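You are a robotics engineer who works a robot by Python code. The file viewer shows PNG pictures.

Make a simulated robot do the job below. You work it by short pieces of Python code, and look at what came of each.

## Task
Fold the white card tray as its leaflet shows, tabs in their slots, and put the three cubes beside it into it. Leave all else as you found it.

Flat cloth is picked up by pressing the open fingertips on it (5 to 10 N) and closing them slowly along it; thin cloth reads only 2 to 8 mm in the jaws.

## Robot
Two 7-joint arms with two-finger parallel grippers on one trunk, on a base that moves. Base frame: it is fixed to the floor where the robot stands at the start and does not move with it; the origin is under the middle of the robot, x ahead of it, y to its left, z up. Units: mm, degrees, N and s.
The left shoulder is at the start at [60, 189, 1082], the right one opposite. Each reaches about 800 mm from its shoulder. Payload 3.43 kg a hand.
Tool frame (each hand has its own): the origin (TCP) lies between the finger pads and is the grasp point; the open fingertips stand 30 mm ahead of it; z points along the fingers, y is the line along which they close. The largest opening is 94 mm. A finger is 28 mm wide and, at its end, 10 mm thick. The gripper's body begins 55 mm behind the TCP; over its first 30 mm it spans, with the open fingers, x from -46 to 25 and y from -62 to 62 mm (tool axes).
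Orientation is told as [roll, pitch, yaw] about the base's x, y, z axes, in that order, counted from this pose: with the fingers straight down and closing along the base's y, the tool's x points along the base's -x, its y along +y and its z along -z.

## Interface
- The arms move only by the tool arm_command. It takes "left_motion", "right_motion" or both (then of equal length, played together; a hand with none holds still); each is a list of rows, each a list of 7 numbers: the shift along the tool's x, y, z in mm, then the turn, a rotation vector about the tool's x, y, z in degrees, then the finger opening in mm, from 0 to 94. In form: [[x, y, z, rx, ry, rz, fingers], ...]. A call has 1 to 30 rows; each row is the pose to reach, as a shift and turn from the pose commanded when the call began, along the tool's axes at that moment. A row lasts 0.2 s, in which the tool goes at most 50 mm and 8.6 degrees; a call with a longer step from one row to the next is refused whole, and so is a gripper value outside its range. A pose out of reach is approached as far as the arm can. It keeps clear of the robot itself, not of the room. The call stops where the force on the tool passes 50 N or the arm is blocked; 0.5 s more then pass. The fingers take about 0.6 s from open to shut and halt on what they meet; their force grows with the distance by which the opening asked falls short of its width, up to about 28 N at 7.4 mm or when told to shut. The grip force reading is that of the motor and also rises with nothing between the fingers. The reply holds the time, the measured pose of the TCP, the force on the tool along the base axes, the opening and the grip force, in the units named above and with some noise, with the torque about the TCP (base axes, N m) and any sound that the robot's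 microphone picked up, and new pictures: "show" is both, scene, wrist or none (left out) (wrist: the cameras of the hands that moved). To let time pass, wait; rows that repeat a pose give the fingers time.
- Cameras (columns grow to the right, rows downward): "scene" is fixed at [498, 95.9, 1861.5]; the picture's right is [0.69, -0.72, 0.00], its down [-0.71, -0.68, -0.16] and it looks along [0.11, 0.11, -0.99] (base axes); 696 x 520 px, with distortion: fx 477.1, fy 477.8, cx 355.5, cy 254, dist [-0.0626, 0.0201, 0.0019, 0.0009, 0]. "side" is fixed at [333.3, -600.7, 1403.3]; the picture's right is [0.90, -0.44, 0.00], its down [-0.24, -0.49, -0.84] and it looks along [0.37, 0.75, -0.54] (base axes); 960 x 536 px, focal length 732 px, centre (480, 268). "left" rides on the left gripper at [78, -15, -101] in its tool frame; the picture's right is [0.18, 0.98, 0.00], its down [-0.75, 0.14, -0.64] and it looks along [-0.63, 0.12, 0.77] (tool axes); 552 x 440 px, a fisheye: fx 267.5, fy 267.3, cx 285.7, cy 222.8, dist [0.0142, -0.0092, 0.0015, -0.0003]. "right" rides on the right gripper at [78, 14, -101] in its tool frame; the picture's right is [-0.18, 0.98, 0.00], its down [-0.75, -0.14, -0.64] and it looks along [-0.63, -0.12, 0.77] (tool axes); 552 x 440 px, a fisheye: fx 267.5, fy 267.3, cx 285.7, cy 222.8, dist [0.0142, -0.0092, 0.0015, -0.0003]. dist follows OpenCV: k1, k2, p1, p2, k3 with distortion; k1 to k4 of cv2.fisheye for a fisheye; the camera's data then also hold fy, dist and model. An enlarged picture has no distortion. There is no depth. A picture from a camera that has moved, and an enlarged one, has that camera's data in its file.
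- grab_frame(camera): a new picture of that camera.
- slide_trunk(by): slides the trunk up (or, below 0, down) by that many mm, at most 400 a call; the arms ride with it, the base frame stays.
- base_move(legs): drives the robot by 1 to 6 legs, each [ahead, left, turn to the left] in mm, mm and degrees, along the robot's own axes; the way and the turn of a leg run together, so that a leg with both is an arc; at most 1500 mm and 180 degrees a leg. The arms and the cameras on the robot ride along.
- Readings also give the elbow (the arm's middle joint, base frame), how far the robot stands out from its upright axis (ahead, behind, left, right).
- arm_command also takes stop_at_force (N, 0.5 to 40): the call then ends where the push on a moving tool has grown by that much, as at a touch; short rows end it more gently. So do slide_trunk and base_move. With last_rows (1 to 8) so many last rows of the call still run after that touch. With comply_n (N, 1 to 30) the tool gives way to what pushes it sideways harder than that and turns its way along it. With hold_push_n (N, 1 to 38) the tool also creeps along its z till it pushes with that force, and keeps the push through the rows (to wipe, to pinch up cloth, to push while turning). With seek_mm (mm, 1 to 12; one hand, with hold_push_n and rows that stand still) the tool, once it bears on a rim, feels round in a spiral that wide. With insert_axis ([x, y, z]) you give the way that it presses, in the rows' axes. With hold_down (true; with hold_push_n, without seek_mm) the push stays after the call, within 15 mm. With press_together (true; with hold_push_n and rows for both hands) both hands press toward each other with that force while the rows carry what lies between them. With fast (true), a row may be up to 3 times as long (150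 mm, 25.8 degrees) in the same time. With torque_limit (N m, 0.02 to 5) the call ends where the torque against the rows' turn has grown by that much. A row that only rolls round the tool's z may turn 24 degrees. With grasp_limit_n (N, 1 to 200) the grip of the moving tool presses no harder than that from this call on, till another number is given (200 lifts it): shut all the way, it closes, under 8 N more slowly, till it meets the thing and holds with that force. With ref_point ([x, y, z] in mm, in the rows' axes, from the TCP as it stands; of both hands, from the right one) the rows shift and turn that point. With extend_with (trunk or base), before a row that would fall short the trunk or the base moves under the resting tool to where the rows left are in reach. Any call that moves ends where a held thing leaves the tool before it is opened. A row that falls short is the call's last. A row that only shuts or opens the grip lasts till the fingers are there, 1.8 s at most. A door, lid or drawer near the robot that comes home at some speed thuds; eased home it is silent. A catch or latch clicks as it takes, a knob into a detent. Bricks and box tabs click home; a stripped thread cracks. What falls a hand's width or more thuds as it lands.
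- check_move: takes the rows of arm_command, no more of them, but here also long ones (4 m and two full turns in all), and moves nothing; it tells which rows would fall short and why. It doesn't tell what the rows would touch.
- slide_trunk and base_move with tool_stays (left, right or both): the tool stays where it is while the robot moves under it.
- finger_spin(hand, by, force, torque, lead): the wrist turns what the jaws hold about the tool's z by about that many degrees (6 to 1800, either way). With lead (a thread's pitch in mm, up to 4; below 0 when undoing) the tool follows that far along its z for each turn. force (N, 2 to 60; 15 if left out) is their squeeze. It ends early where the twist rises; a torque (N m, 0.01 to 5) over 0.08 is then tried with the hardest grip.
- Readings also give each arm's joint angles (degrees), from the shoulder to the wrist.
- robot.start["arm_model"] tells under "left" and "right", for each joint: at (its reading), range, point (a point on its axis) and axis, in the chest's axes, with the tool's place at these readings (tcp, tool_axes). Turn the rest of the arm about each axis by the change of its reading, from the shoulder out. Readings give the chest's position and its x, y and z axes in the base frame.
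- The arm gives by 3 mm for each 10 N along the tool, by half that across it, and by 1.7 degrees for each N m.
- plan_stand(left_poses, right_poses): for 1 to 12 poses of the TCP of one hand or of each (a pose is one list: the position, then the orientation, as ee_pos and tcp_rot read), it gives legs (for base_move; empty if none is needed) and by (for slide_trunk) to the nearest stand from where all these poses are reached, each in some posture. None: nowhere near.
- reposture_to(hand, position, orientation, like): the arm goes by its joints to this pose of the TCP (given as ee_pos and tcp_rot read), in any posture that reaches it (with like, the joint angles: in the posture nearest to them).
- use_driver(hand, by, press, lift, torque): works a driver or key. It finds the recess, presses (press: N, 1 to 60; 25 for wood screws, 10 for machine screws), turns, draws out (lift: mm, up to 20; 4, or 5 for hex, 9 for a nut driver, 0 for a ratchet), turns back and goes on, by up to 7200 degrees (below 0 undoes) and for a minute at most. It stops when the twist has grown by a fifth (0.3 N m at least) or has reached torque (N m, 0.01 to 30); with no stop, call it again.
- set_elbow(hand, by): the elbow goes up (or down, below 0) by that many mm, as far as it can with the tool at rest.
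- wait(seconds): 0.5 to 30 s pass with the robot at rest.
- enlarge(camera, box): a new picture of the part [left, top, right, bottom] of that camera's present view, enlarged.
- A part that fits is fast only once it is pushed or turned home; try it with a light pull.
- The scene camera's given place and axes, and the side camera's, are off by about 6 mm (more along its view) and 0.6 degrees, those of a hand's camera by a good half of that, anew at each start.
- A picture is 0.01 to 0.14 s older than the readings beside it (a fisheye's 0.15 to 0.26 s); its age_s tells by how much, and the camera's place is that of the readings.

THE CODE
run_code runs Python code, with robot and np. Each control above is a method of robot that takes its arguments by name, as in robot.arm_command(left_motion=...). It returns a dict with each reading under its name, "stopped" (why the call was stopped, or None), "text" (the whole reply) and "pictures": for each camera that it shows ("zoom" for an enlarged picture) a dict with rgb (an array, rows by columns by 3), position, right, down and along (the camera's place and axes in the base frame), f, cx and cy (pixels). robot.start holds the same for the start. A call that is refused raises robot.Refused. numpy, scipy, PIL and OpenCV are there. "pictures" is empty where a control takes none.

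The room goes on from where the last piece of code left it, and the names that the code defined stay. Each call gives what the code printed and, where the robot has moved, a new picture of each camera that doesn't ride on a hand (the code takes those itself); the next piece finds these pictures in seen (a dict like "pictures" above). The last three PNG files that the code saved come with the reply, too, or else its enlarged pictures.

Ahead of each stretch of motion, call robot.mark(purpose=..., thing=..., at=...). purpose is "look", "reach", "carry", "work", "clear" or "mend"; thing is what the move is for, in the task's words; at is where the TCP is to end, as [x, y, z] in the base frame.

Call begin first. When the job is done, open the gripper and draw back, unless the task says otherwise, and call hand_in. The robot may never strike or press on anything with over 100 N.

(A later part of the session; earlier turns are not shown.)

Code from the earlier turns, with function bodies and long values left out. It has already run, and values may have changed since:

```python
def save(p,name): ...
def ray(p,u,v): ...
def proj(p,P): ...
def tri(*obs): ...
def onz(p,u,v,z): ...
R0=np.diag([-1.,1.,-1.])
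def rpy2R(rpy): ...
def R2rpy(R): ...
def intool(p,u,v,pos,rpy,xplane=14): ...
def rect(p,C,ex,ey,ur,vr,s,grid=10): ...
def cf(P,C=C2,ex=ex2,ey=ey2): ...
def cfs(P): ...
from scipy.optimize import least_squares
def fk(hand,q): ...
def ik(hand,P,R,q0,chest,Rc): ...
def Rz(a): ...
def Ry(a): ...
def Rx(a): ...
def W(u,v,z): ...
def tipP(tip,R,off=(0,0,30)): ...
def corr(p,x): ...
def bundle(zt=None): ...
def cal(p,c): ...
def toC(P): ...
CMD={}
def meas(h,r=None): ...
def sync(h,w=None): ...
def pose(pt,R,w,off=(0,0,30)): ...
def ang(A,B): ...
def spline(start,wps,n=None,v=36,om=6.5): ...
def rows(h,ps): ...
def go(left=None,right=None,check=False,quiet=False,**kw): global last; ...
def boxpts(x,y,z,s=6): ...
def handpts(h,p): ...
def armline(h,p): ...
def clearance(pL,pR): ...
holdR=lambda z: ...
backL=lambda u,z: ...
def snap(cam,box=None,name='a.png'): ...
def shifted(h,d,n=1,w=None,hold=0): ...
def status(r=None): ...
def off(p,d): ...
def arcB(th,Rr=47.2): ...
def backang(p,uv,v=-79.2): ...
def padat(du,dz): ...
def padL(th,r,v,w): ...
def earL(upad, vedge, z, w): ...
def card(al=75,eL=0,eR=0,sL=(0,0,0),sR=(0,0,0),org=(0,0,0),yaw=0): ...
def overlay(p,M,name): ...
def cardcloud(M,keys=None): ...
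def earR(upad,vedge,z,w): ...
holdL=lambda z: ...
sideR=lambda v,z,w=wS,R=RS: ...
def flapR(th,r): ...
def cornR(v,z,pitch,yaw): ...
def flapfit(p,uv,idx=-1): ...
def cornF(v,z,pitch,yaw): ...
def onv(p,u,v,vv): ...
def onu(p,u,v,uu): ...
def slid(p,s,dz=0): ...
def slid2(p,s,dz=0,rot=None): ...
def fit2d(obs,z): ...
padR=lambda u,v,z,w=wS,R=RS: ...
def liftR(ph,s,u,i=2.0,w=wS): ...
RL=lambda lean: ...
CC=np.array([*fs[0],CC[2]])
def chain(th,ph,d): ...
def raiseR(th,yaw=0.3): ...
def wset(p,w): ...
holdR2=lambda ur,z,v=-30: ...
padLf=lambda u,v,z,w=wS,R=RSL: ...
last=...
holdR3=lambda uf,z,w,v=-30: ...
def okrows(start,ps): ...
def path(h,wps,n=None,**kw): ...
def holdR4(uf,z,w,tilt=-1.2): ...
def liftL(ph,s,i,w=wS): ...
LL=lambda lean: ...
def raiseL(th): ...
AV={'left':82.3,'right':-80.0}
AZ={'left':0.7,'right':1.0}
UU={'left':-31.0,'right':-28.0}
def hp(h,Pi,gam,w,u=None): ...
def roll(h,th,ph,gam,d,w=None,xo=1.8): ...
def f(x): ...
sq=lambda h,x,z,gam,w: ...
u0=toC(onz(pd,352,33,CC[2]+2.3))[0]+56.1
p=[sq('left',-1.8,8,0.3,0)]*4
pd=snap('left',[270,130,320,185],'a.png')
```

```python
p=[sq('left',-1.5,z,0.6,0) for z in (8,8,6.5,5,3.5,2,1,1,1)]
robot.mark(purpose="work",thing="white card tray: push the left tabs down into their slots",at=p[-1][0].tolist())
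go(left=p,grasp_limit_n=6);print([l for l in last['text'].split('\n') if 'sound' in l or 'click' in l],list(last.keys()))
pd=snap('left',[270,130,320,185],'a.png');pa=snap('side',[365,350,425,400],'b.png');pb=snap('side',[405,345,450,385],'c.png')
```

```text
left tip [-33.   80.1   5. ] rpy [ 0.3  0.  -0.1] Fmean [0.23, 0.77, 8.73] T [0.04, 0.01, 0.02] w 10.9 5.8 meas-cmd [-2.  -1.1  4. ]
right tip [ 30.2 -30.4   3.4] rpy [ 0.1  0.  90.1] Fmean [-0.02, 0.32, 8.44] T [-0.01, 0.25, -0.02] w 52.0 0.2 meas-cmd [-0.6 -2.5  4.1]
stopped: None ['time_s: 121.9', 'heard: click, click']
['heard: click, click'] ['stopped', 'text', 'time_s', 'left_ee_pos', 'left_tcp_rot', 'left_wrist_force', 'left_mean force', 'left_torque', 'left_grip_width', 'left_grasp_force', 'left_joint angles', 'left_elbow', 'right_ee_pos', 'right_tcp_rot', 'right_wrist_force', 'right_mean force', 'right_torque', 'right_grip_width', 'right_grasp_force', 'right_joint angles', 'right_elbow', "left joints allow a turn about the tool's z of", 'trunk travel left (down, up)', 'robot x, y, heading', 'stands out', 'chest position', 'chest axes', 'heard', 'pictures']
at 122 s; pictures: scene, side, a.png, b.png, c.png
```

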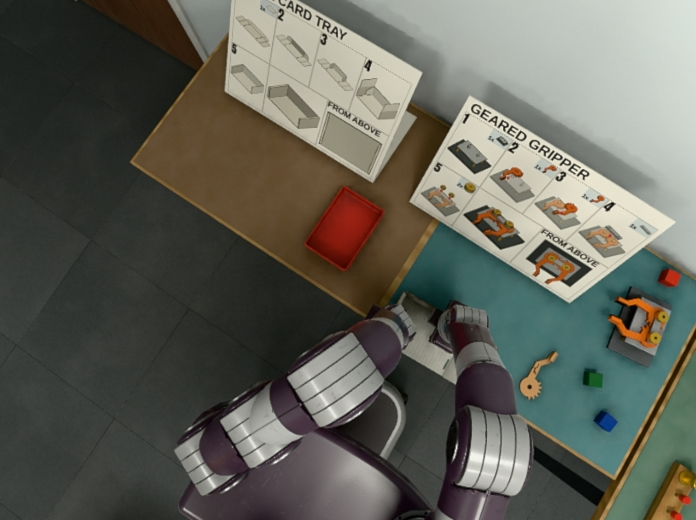

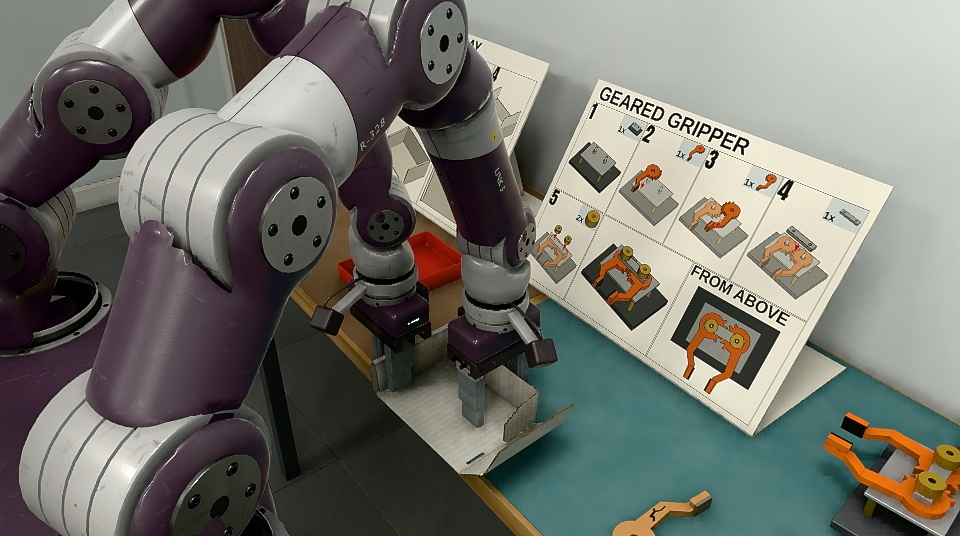

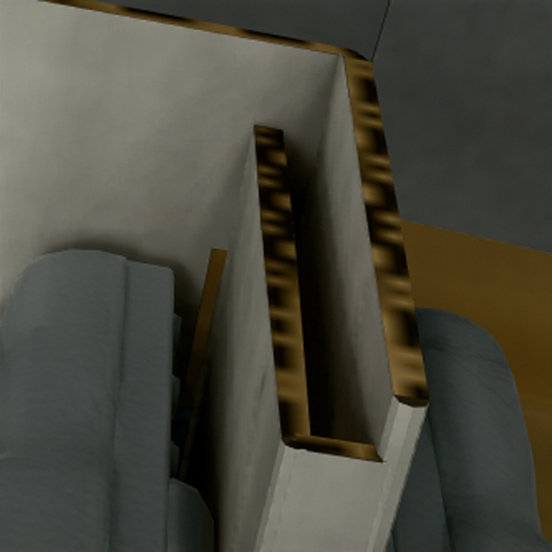

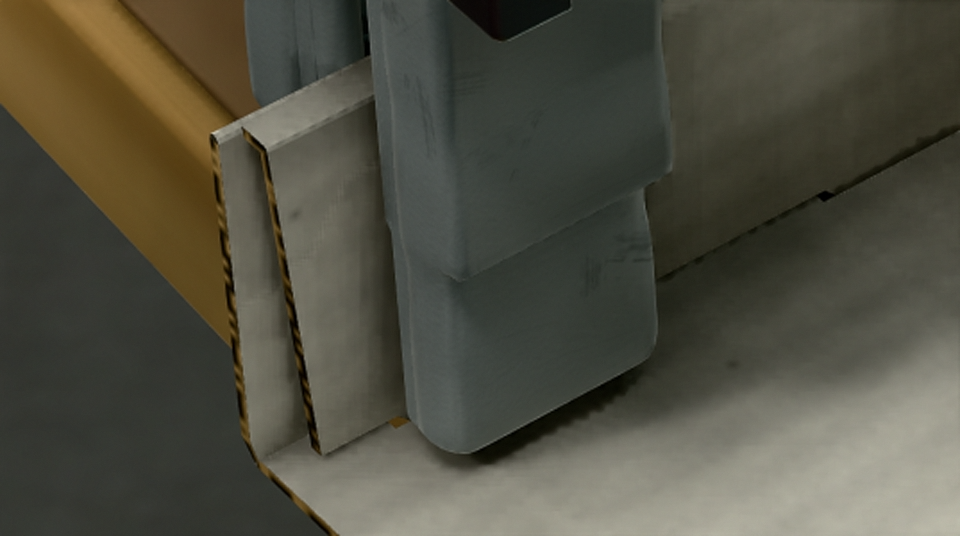

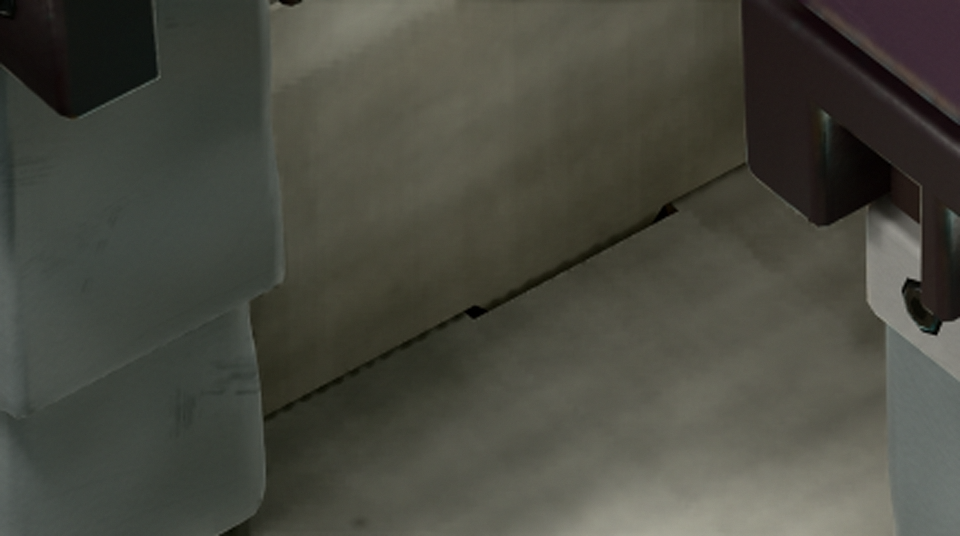

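```python
robot.mark(purpose="work",thing="white card tray: hold the left wall",at=sq('left',-1.6,2.5,0.4,0)[0].tolist())
go(left=[sq('left',-1.6,2.5,0.4,0)],grasp_limit_n=12,quiet=True)
c0=CMD['right']
q=path('right',[wset(off(c0,(3,0,10)),60),wset(off(c0,(3,-4,58)),60),pose((12,-80,102),Rz(48)@R0,46),hp('right',(50,100),14,37,-22),hp('right',(71,88),23,37),hp('right',(71,68),24,37)],v=22)
T=cardcloud(card(86,90,86,sL=(90,90,90),sR=(41,14,14),org=(-1,1.5,1.5)))
print([round(T.query(handpts('right',a))[0].min()) for a in q]);print([clearance(CMD['left'],a)[0][:24] for a in q[:10]])
r=go(right=q,check=True)
if 'every row' in r['text']:
    robot.mark(purpose="reach",thing="white card tray: outside of the right flap",at=q[-1][0].tolist())
    go(right=q)
    pa=snap('right',[270,50,552,290],'a.png');pb=snap('side',[350,290,590,490],'b.png');pc=snap('left',[0,100,300,320],'c.png')
```

```text
[6, 6, 7, 16, 26, 34, 42, 47, 41, 34, 28, 24, 22, 20, 19, 19, 21, 24, 20, 15, 7, 8]
['hands 19 arms(axis) 128 ', 'hands 20 arms(axis) 132 ', 'hands 26 arms(axis) 138 ', 'hands 35 arms(axis) 143 ', 'hands 41 arms(axis) 148 ', 'hands 46 arms(axis) 153 ', 'hands 52 arms(axis) 160 ', 'hands 58 arms(axis) 166 ', 'hands 63 arms(axis) 173 ', 'hands 68 arms(axis) 180 ']
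22 rows: every row is in reach
left tip [-33.   79.5   5.7] rpy [ 0.3  0.  -0.1] F [0.82, 0.82, 4.6] T [-0.01, 0.0, -0.01] w 10.6 10.4 meas-cmd [-2.  -1.6  3.2]
right tip [ -29.  -169.7   61.1] rpy [23.9  0.   0.4] F [0.19, 0.36, 0.5] T [-0.0, 0.02, 0.02] w 37.9 0.0 meas-cmd [-0.9 -1.7 -0.4]
stopped: None ['time_s: 127.5']
at 128 s; pictures: scene, side, a.png, b.png, c.png
```

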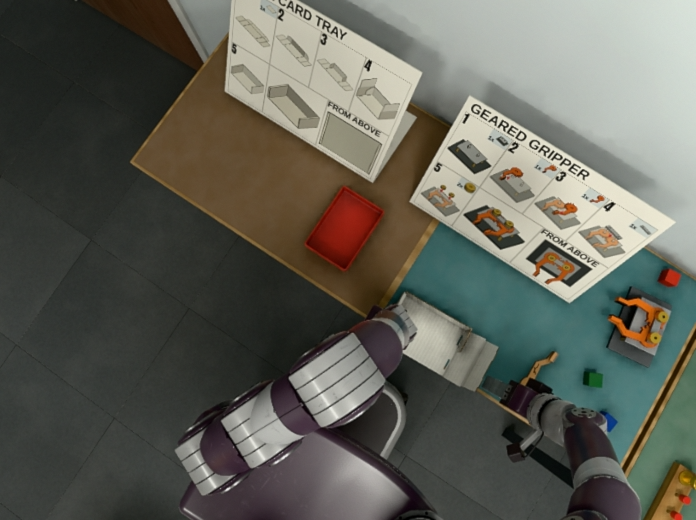

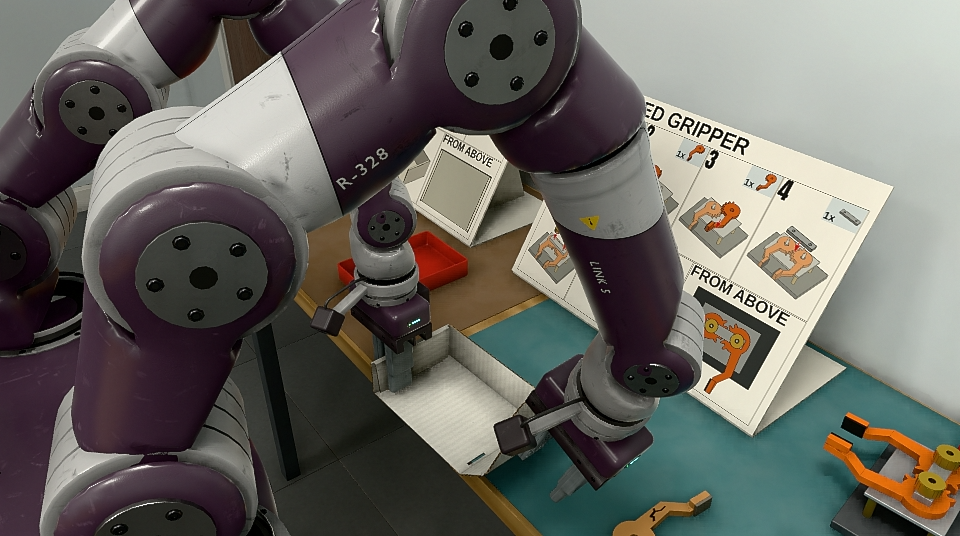

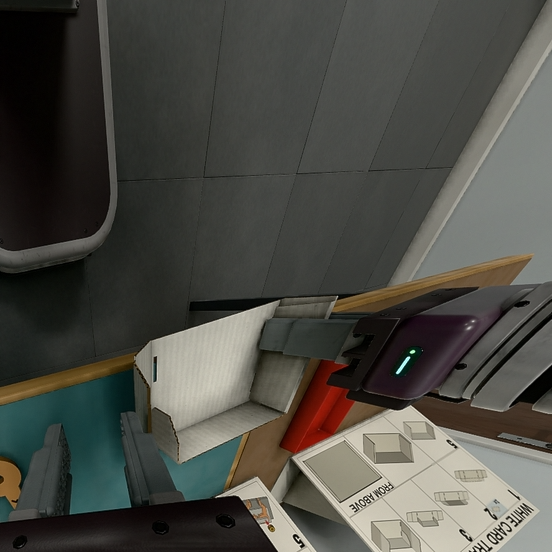

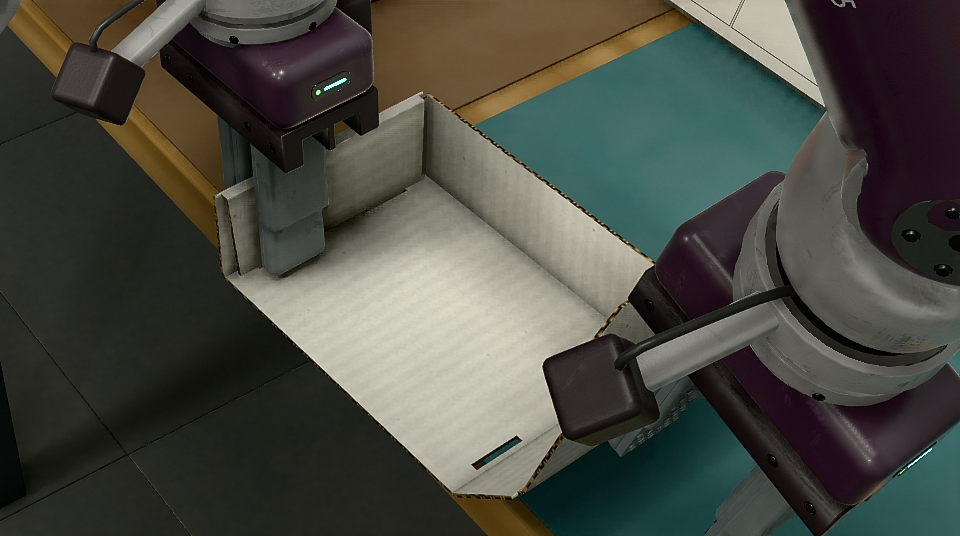

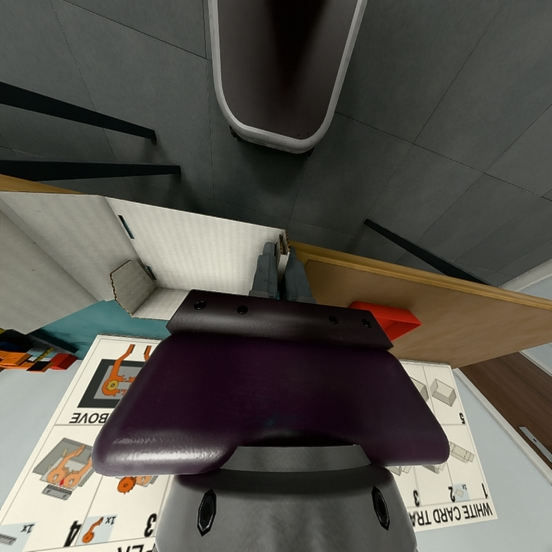

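```python
pz=snap('right',[325,85,465,235],'a.png');ps=snap('scene',[380,280,520,400],'b.png');pl_=snap('left',[20,110,160,260],'c.png')
```

```text
at 128 s; pictures: a.png, b.png, c.png
```

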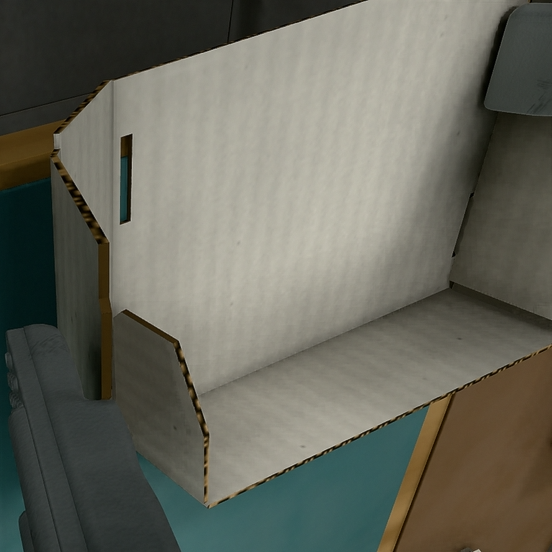

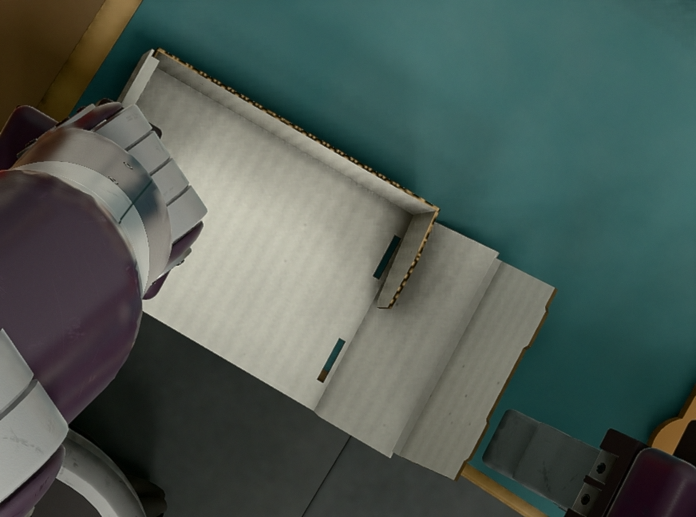

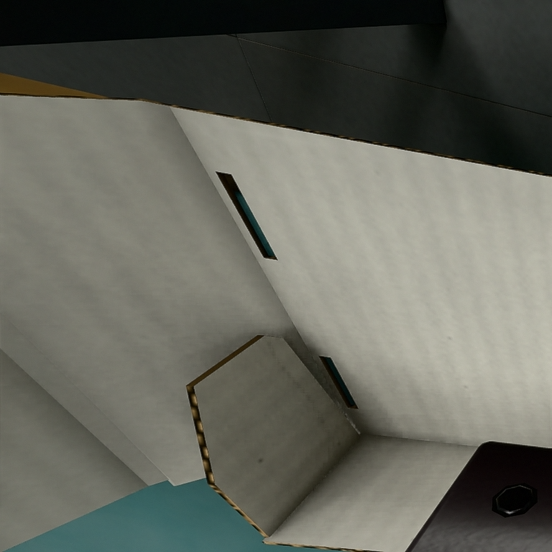

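```python
def f(x):
    M=card(x[0],90,x[1],sR=(x[2],x[3]*.6,x[3]*.4),org=(x[4],x[5],x[6]),yaw=x[7])
    M2=card(x[0],90,x[1],sR=(x[2],x[3]*.6,x[3]*.4),org=(x[8],x[9],-0.5),yaw=x[10])
    o=[(pz,M['slotR0'].mean(0)+[0,0,.8],(126,179)),(pz,M['back'][3],(208,505)),(pz,M['earR'][3],(177,343)),(pz,M['earR'][4],(207,436)),(pz,M['earR'][2],(125,311)),(pz,M['wallR'][3],(58,134)),(pz,M['flapR'][-1],(104,243)),(pz,M['floor'][0],(109,80)),
       (ps,M2['back'][3],(438,210)),(ps,M2['back'][2],(158,50)),(ps,M2['earR'][3],(392,307)),(ps,M2['slotR0'].mean(0),(331.5,360)),(ps,M2['slotR1'].mean(0),(387,258)),(ps,M2['flapR'][-1],(457,479)),(ps,M2['flapR'][2],(555,289)),(ps,M2['wallR'][3],(391,457))]
    return np.r_[np.concatenate([proj(p,P)[0]-uv for p,P,uv in o]),(x[6]-1.5)*2]
s=least_squares(f,[86,86,41,30,-2,0,1,0,0,0,0]);print(s.x,s.fun)
P,R=meas('right');print(proj(pz,[P+R@[14,18.95,30]]))
th0,ps0=s.x[2:4]
AV['right']=s.x[5]-82+1.2+0.8-28*np.radians(s.x[7]);AZ['right']=1.3;UU['right']=s.x[4]-26;print(AV,UU)
R1=[(th0+k*(88-th0),th0+ps0+k*(155-th0-ps0),24,26,38) for k in (0,0.3,0.6,0.85,1)]+[(90,170,24,26.5,38),(90,186,24,27.5,38),(90,200,23,29,38)]
p=path('right',[roll('right',*x) for x in R1],v=10)
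r=go(right=p,check=True)
if 'every row' in r['text'] and abs(AV['right']+80)<4:
    robot.mark(purpose="work",thing="white card tray: roll the right flap over",at=p[-1][0].tolist())
    go(right=p+[p[-1]]*2)
    pa=snap('right',[190,100,390,260],'a.png');pb=snap('left',[20,110,160,260],'b.png');pc=snap('side',[420,350,620,500],'c.png')
```

```text
[87.3 85.7 40.8 25.7 -4.2  3.1 -0.8  0.1 -2.4  0.1 -0.1] [ 0.   0.7  2.6  2.7 -1.1 -1.4  1.3  2.  -1.1  0.1 -0.6 -2.2  0.5  0.6
 -0.5 -0.6  1.6  1.  -1.  -0.3 -2.3  0.2  0.4  0.1 -0.  -1.  -0.1  0.7
  1.7 -0.8 -0.3 -0.  -4.5]
[[  3.2 326.5]]
{'left': 82.3, 'right': np.float64(-76.96239923931952)} {'left': -31.0, 'right': np.float64(-30.21561020208163)}
15 rows: every row is in reach
left tip [-33.   79.7   5.7] rpy [ 0.2  0.  -0.1] Fmean [0.35, -0.03, 4.47] T [-0.06, 0.02, 0.02] w 10.6 9.8 meas-cmd [-2.  -1.4  3.2]
right tip [-30.4 -64.6  34.6] rpy [23.2 -0.2  0.2] Fmean [-0.21, 0.2, 1.27] T [0.01, 0.07, 0.0] w 37.9 0.0 meas-cmd [-0.2 -1.9 -0. ]
stopped: None ['time_s: 131.1']
at 131 s; pictures: scene, side, a.png, b.png, c.png
```

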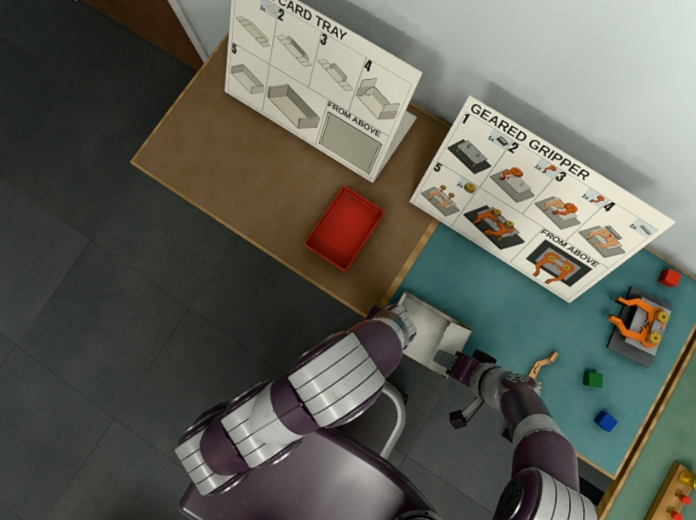

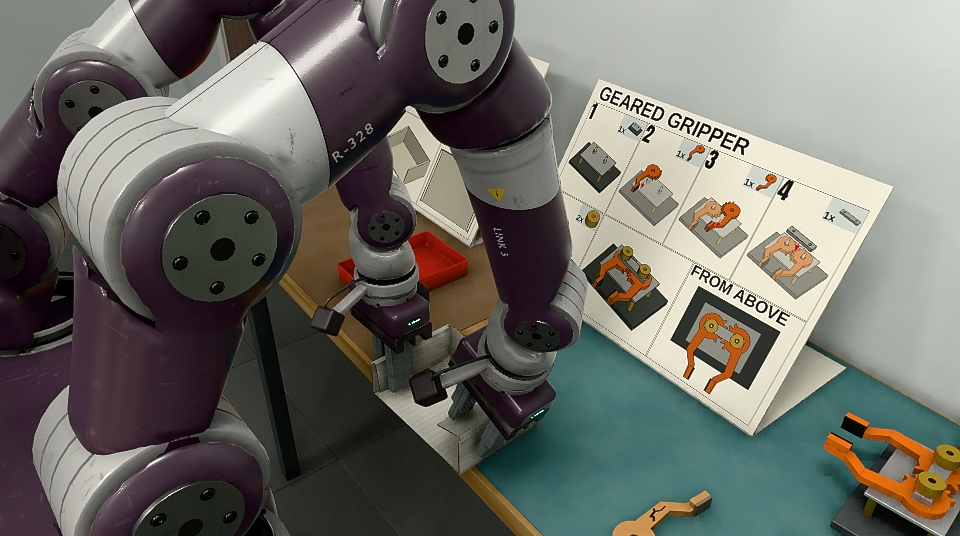

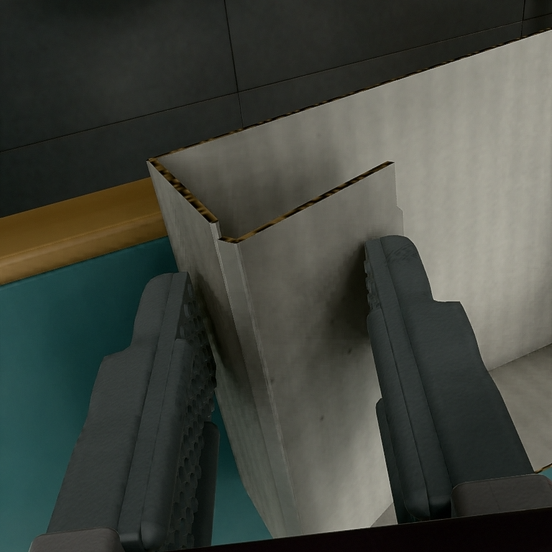

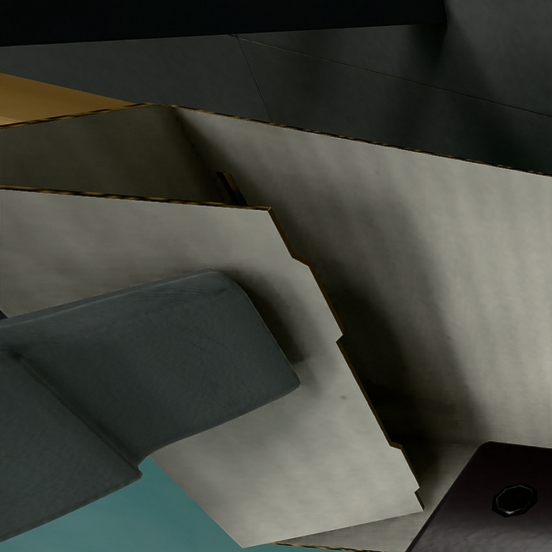

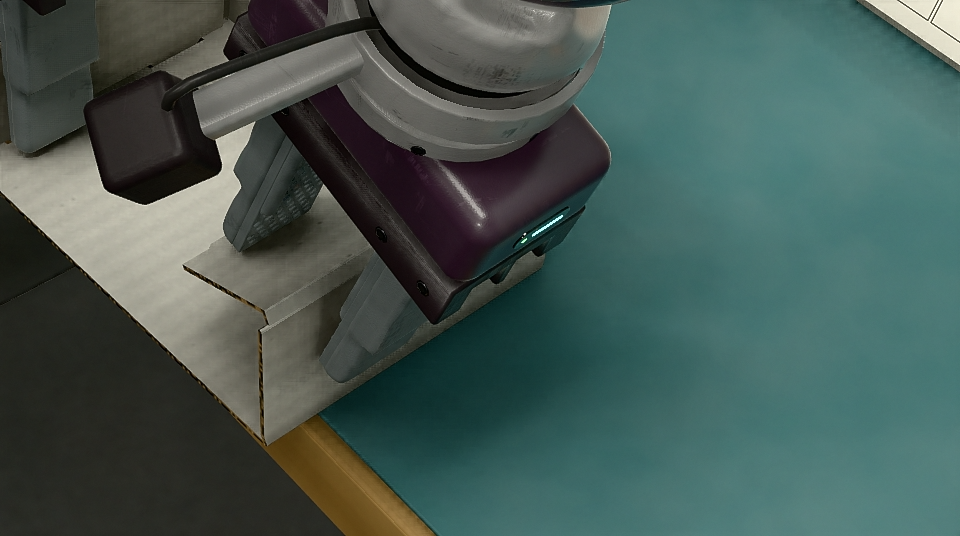

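```python
u0=toC(onz(pa,152,160,CC[2]+1.5))[0]+56.1;print(u0)
for n,uv,u in [('floor corner',(151,160),-56.1),('wall top',(215,221),-57),('C',(235,240),-53.4),('strip B',(220,238),-53.8),('flap tip',(393,162),-50.7)]:
    print(n,onu(pa,*uv,u+u0)[1:])
P,R=meas('right');print(toC(P+R@[14,-18.95,30]),toC(P+R@[14,18.95,30]),onu(pa,187,272,-44.4),onu(pa,365,240,-44.4))
```

```text
-2.399923148651041
floor corner [-79.4   1.3]
wall top [-79.2  47. ]
C [-77.   49.5]
strip B [-79.2  47.5]
flap tip [-35.3  34.8]
[-44.3 -82.1  27.1] [-44.5 -47.2  42. ] [-44.4 -84.1  32.5] [-44.4 -49.4  46.1]
at 131 s; pictures: none, as the robot has not moved
```

```python
AV['right']=-77.2
R2=[(90,212,19,30.5),(90,225,14,32.5),(90,236,9,34.5),(90,246,4.5,36),(90,254,1,36.5)]
p=path('right',[roll('right',*x,xo=3.4) for x in R2],v=5,om=3.5)
print([round(x[2],1) for x in p],clearance(CMD['left'],p[-1]))
r=go(right=p,check=True)
if 'every row' in r['text']:
    robot.mark(purpose="work",thing="white card tray: roll the right flap down",at=p[-1][0].tolist())
    go(right=p+[p[-1]]*2)
    pa=snap('right',[230,115,360,235],'a.png');pb=snap('left',[20,110,160,260],'b.png');pc=snap('side',[430,390,560,490],'c.png')
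```

```text
[37.2, 35.4, 33.0, 30.5, 27.6, 24.0, 20.9, 19.3] ('hands 54 arms(axis) 158 Lhand-Rarm 115 Rhand-Larm 115', array([-25.,  47.,  -9., 128.,   2.,  14.,  23.]), array([-14.,  21.,  32., 109.,   3.,  18.,  11.]), np.float64(0.0))
8 rows: every row is in reach
left tip [-32.5  80.1   5.7] rpy [ 0.3  0.1 -0.1] Fmean [-0.43, 1.4, 4.41] T [0.07, -0.02, 0.03] w 10.6 10.1 meas-cmd [-1.4 -1.   3.2]
right tip [-30.5 -73.6  13.7] rpy [ 1.2 -0.3  0.1] Fmean [0.16, -1.37, 2.03] T [0.05, 0.03, -0.01] w 17.8 2.4 meas-cmd [-0.4 -2.7 -0.2]
stopped: None ['time_s: 133.2']
at 133 s; pictures: scene, side, a.png, b.png, c.png
```

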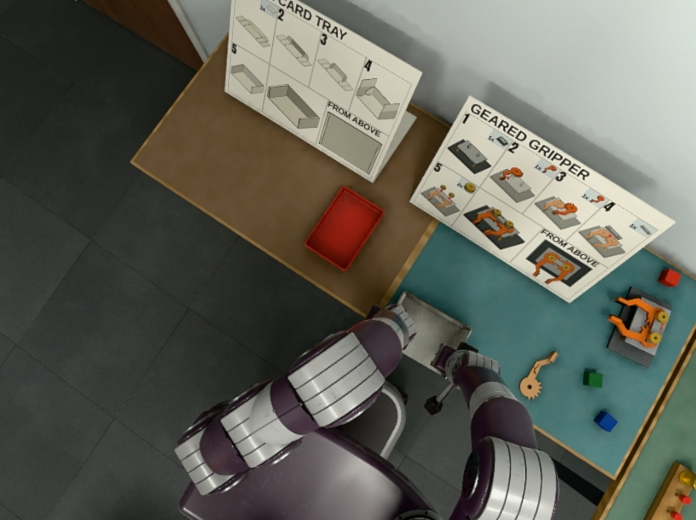

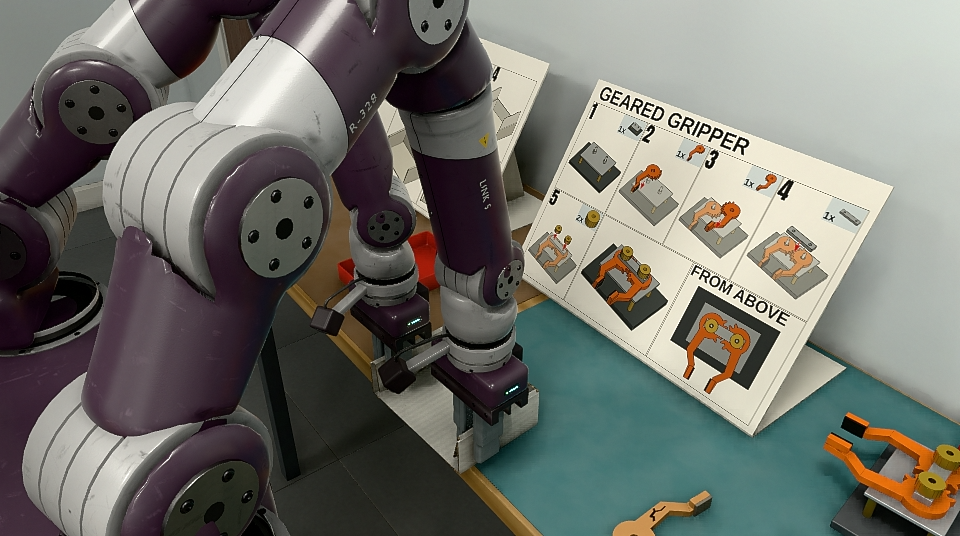

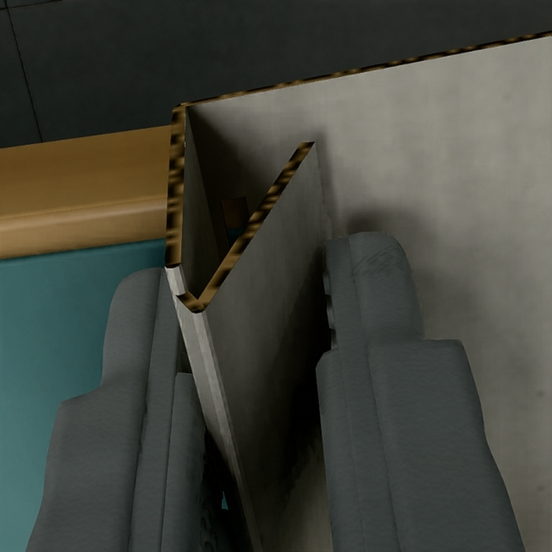

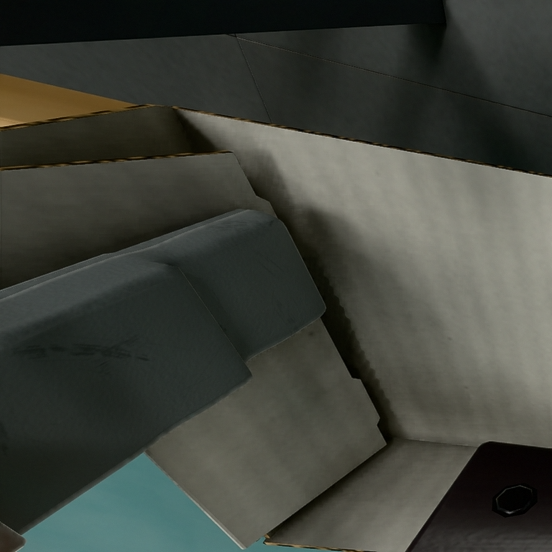

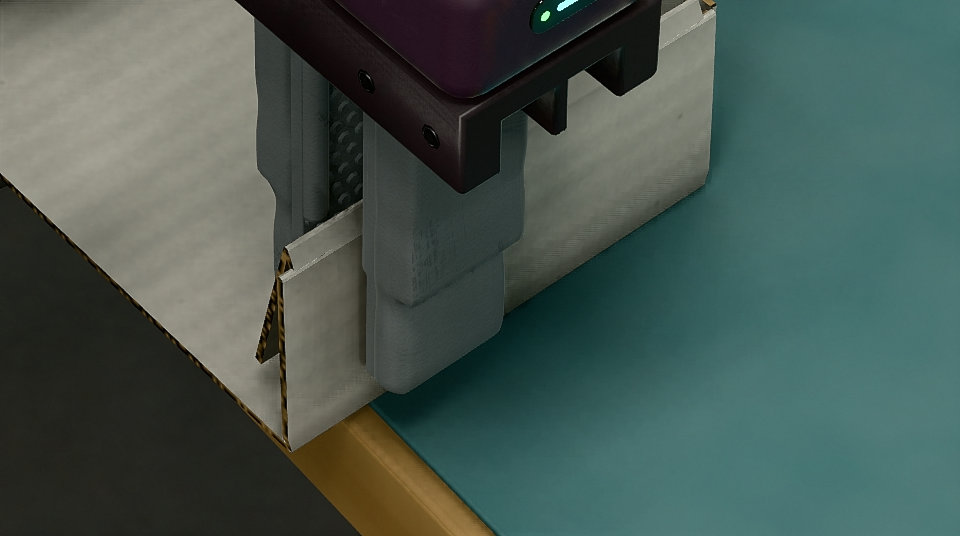

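```python
p=[sq('right',-4.4,13,0.6,15),sq('right',-2.6,11,0.3,11),sq('right',-1.9,9,0.2,0),sq('right',-1.7,7.5,0.2,0),sq('right',-1.7,6,0.2,0),sq('right',-1.7,5,0.2,0)];p+=[p[-1]]*3
robot.mark(purpose="work",thing="white card tray: press the right tabs into their slots",at=p[-1][0].tolist())
go(right=p,grasp_limit_n=10)
pa=snap('right',[255,130,325,200],'a.png');pb=snap('left',[20,110,160,260],'b.png');pc=snap('side',[430,390,560,490],'c.png')
```

```text
left tip [-32.4  79.9   5.7] rpy [ 0.2  0.  -0.1] Fmean [0.08, 0.5, 4.59] T [-0.01, -0.01, 0.0] w 10.6 9.8 meas-cmd [-1.4 -1.1  3.2]
right tip [-29.  -77.3   9.3] rpy [ 0.3 -0.6 -0. ] Fmean [-0.61, 0.73, 14.05] T [0.03, 0.04, 0.02] w 10.0 9.7 meas-cmd [ 0.9 -1.8  4.3]
stopped: None ['time_s: 135.1']
at 136 s; pictures: scene, side, a.png, b.png, c.png
```

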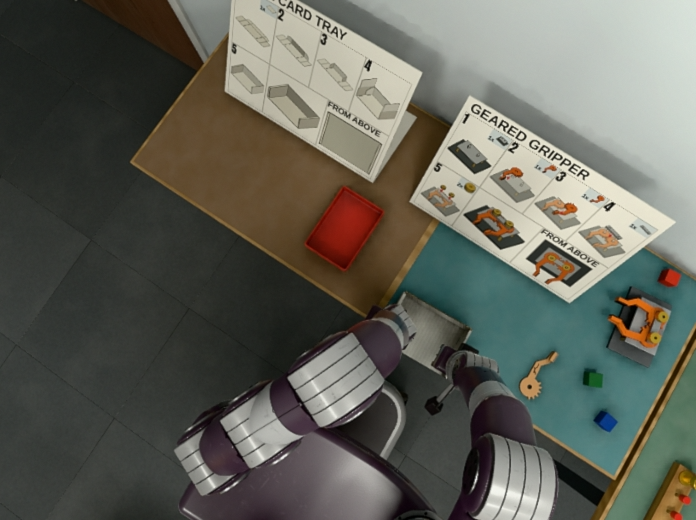

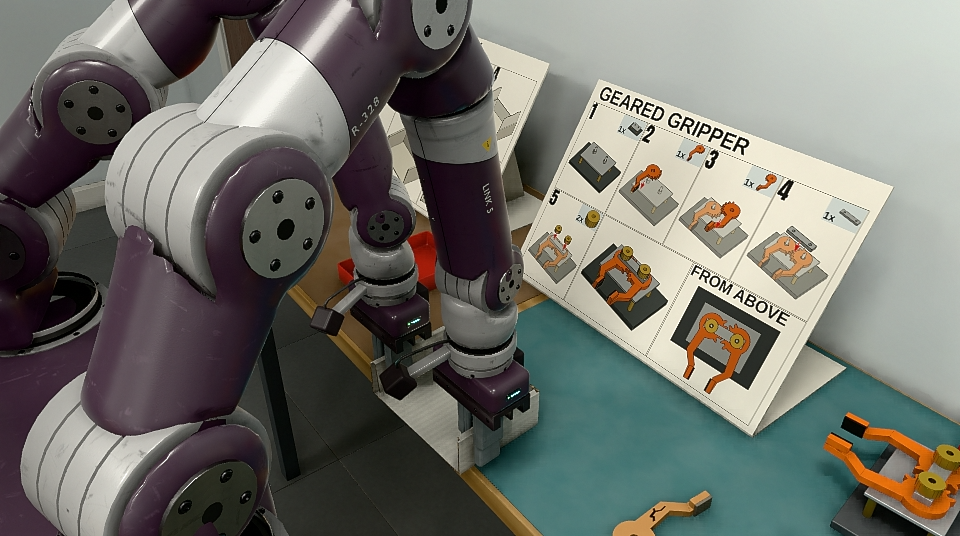

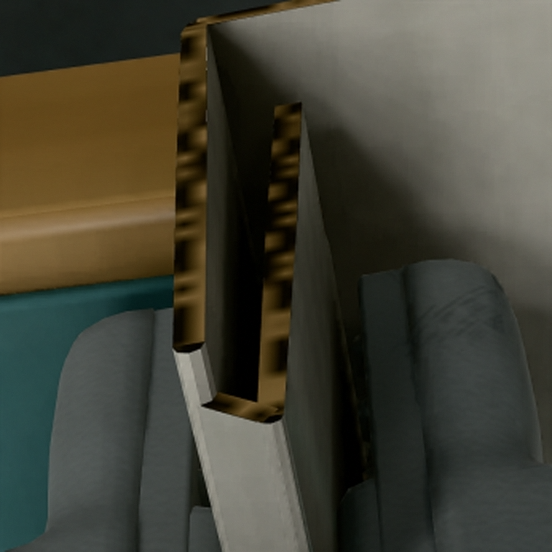

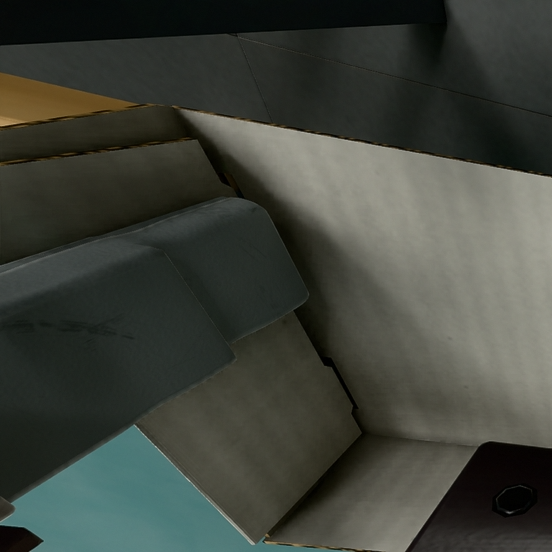

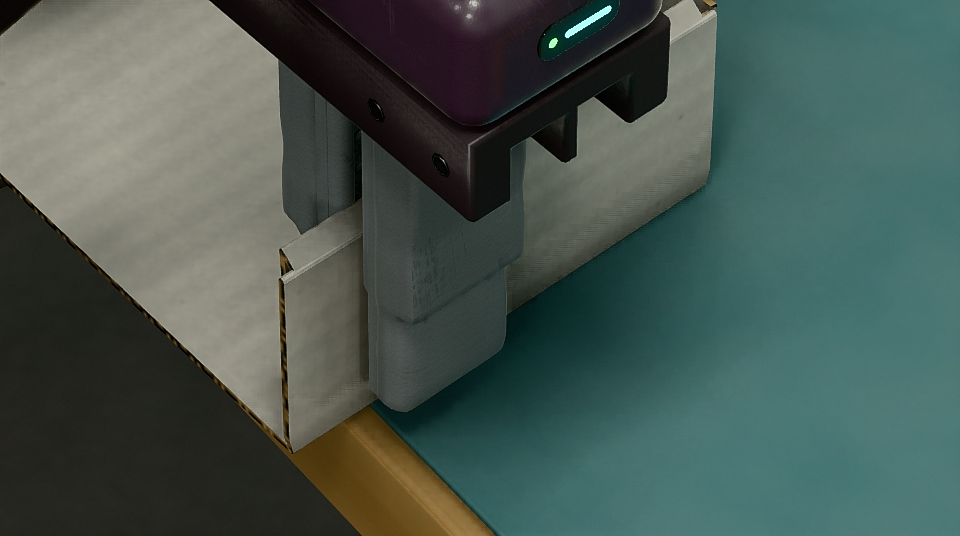

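```python
p=[sq('right',-1.7,z,0.1,0) for z in (3.6,2.2,0.8,-0.3,-0.3,-0.3)]
robot.mark(purpose="work",thing="white card tray: push the right tabs down into their slots",at=p[-1][0].tolist())
go(right=p)
pa=snap('right',[255,130,325,200],'a.png');pb=snap('left',[20,110,160,260],'b.png');pc=snap('side',[430,390,560,490],'c.png')
```

```text
left tip [-32.5  80.    5.7] rpy [ 0.3  0.  -0.1] Fmean [0.51, 0.71, 3.72] T [-0.02, -0.05, 0.05] w 10.6 9.9 meas-cmd [-1.5 -1.1  3.2]
right tip [-29.6 -77.4   4.1] rpy [ 0.2 -0.6 -0. ] Fmean [0.3, -1.35, 14.34] T [-0.04, -0.04, 0.01] w 10.1 9.7 meas-cmd [ 0.3 -1.9  4.4]
stopped: None ['time_s: 136.8']
at 137 s; pictures: scene, side, a.png, b.png, c.png
```

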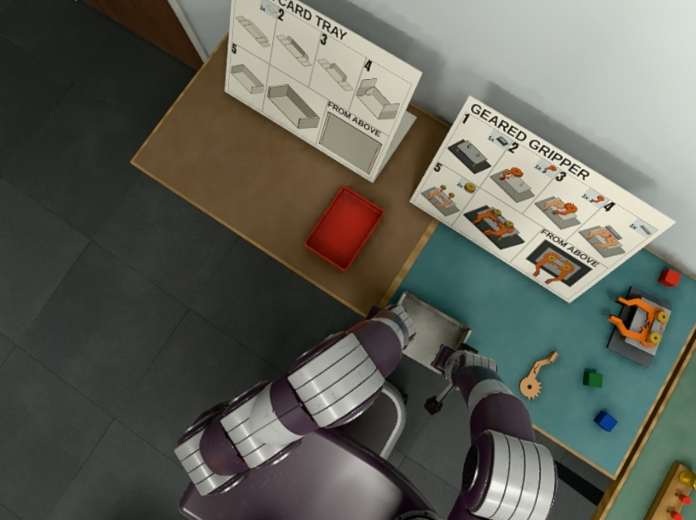

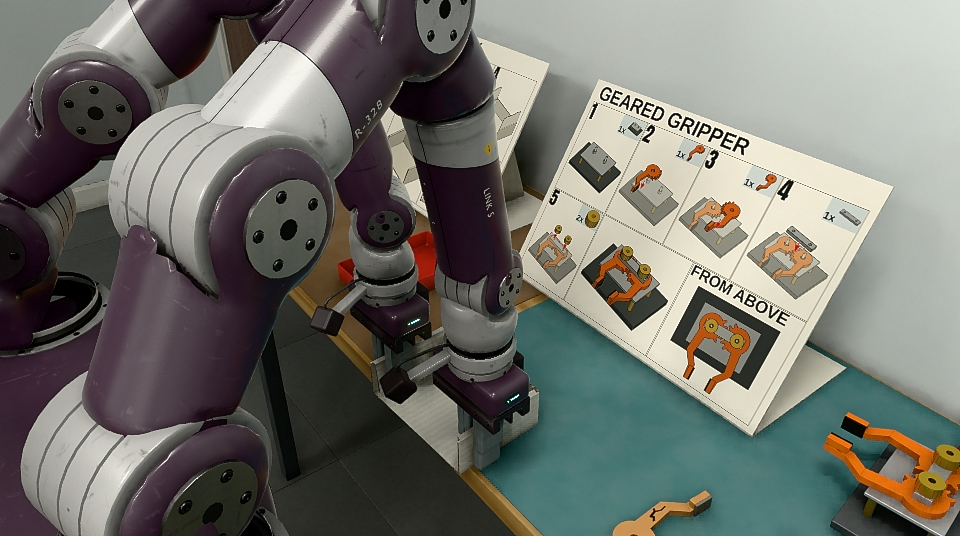

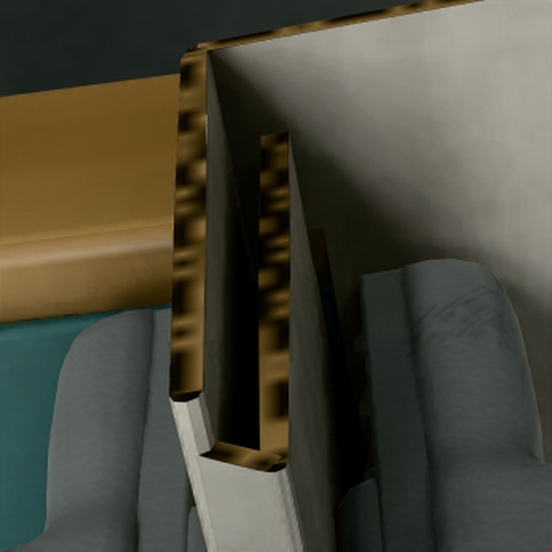

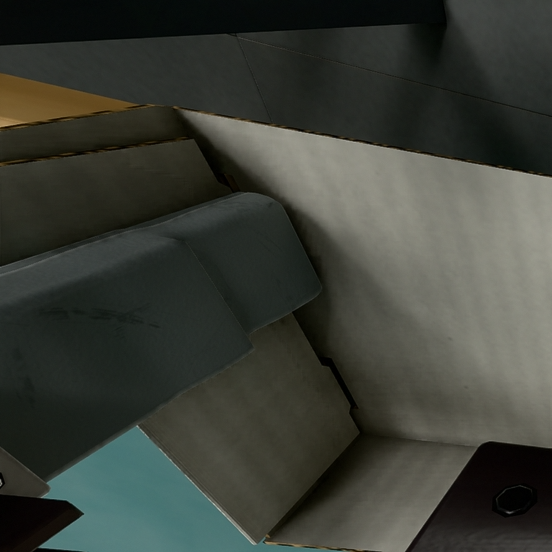

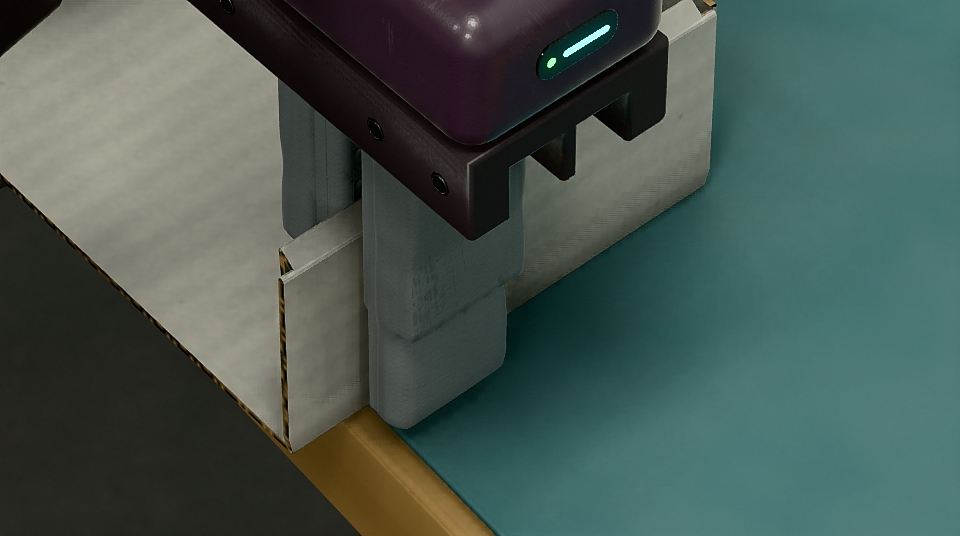

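```python
u0=toC(onz(pa,196,47,CC[2]+1.0))[0]+56.1;print(u0)
for n,uv,u in [('floor corner in',(208,50),-56.1),('wall top in',(200,392),-57),('wall top out',(170,398),-57),('strip B top',(202,456),-53.8),('C top',(275,471),-53.4),('flap top out',(288,460),-53.4),('flap bot out',(289,131),-50.7),('flap bot in',(261,135),-50.7),('slot inner',(323,229),-41.7)]:
    print(n,onu(pa,*uv,u+u0)[1:])
ps=snap('scene',[450,315,485,350],'a.png');pb=snap('left',[75,190,135,260],'b.png')
def pressL(az,lean,u,z,v=-76.5,w=14,mode=0):
    if mode==0: return pose((u,v,z),Rz(az-180)@Ry(-lean)@R0,w,(14,0,30))
    return pose((u,v,z),Rz(az-90)@Rx(-lean)@R0,w,(0,w/2+10,30))
for mode in (0,1):
  for az,lean in [(90,30),(75,30),(60,30),(75,40),(60,40),(90,42)]:
    print(mode,az,lean,clearance(pressL(az,lean,36,49,w=0,mode=mode),CMD['right']))
```

```text
-3.0989684288036656
floor corner in [-78.5   1.9]
wall top in [-78.1  47.8]
wall top out [-79.6  47.9]
strip B top [-78.7  48.5]
C top [-75.   50.3]
flap top out [-74.4  49.5]
flap bot out [-74.    4.8]
flap bot in [-75.9   4.6]
slot inner [-73.    1.8]
0 90 30 ('hands 1 arms(axis) 126 Lhand-Rarm 57 Rhand-Larm 82', array([ -27.,   53.,  -14.,  109., -120.,  -31.,   65.]), array([-14.,  33.,  15., 119.,   0.,  13.,  13.]), np.float64(0.0))
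0 75 30 ('hands 1 arms(axis) 140 Lhand-Rarm 62 Rhand-Larm 93', array([ -26.,   57.,  -15.,  102., -131.,  -41.,   62.]), array([-14.,  33.,  15., 119.,   0.,  13.,  13.]), np.float64(0.0))
0 60 30 ('hands 1 arms(axis) 147 Lhand-Rarm 69 Rhand-Larm 99', array([ -26.,   61.,  -16.,   94., -140.,  -51.,   58.]), array([-14.,  33.,  15., 119.,   0.,  13.,  13.]), np.float64(0.0))
0 75 40 ('hands 3 arms(axis) 168 Lhand-Rarm 82 Rhand-Larm 123', array([ -22.,   59.,  -14.,  103., -119.,  -47.,   47.]), array([-14.,  33.,  15., 119.,   0.,  13.,  13.]), np.float64(0.0))
0 60 40 ('hands 6 arms(axis) 175 Lhand-Rarm 90 Rhand-Larm 127', array([ -22.,   64.,  -15.,   92., -131.,  -58.,   48.]), array([-14.,  33.,  15., 119.,   0.,  13.,  13.]), np.float64(0.0))
0 90 42 ('hands 2 arms(axis) 161 Lhand-Rarm 75 Rhand-Larm 119', array([-22.,  55., -13., 113., -98., -39.,  39.]), array([-14.,  33.,  15., 119.,   0.,  13.,  13.]), np.float64(0.0))
1 90 30 ('hands 0 arms(axis) 129 Lhand-Rarm 47 Rhand-Larm 85', array([-27.,  55., -17., 111.,  60.,  31., -26.]), array([-14.,  33.,  15., 119.,   0.,  13.,  13.]), np.float64(0.0))
1 75 30 ('hands 1 arms(axis) 143 Lhand-Rarm 62 Rhand-Larm 95', array([-26.,  58., -17., 103.,  49.,  41., -28.]), array([-14.,  33.,  15., 119.,   0.,  13.,  13.]), np.float64(0.0))
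1 60 30 ('hands 2 arms(axis) 150 Lhand-Rarm 71 Rhand-Larm 101', array([-26.,  62., -18.,  95.,  40.,  51., -33.]), array([-14.,  33.,  15., 119.,   0.,  13.,  13.]), np.float64(0.0))
1 75 40 ('hands 4 arms(axis) 171 Lhand-Rarm 82 Rhand-Larm 125', array([-21.,  60., -16., 104.,  61.,  47., -43.]), array([-14.,  33.,  15., 119.,   0.,  13.,  13.]), np.float64(0.0))
1 60 40 ('hands 8 arms(axis) 174 Lhand-Rarm 90 Rhand-Larm 126', array([-22.,  62., -12.,  93.,  50.,  55., -43.]), array([-14.,  33.,  15., 119.,   0.,  13.,  13.]), np.float64(1.8))
1 90 42 ('hands 3 arms(axis) 163 Lhand-Rarm 77 Rhand-Larm 121', array([-22.,  55., -13., 113.,  82.,  39., -52.]), array([-14.,  33.,  15., 119.,   0.,  13.,  13.]), np.float64(0.0))
at 137 s; pictures: a.png, b.png
```

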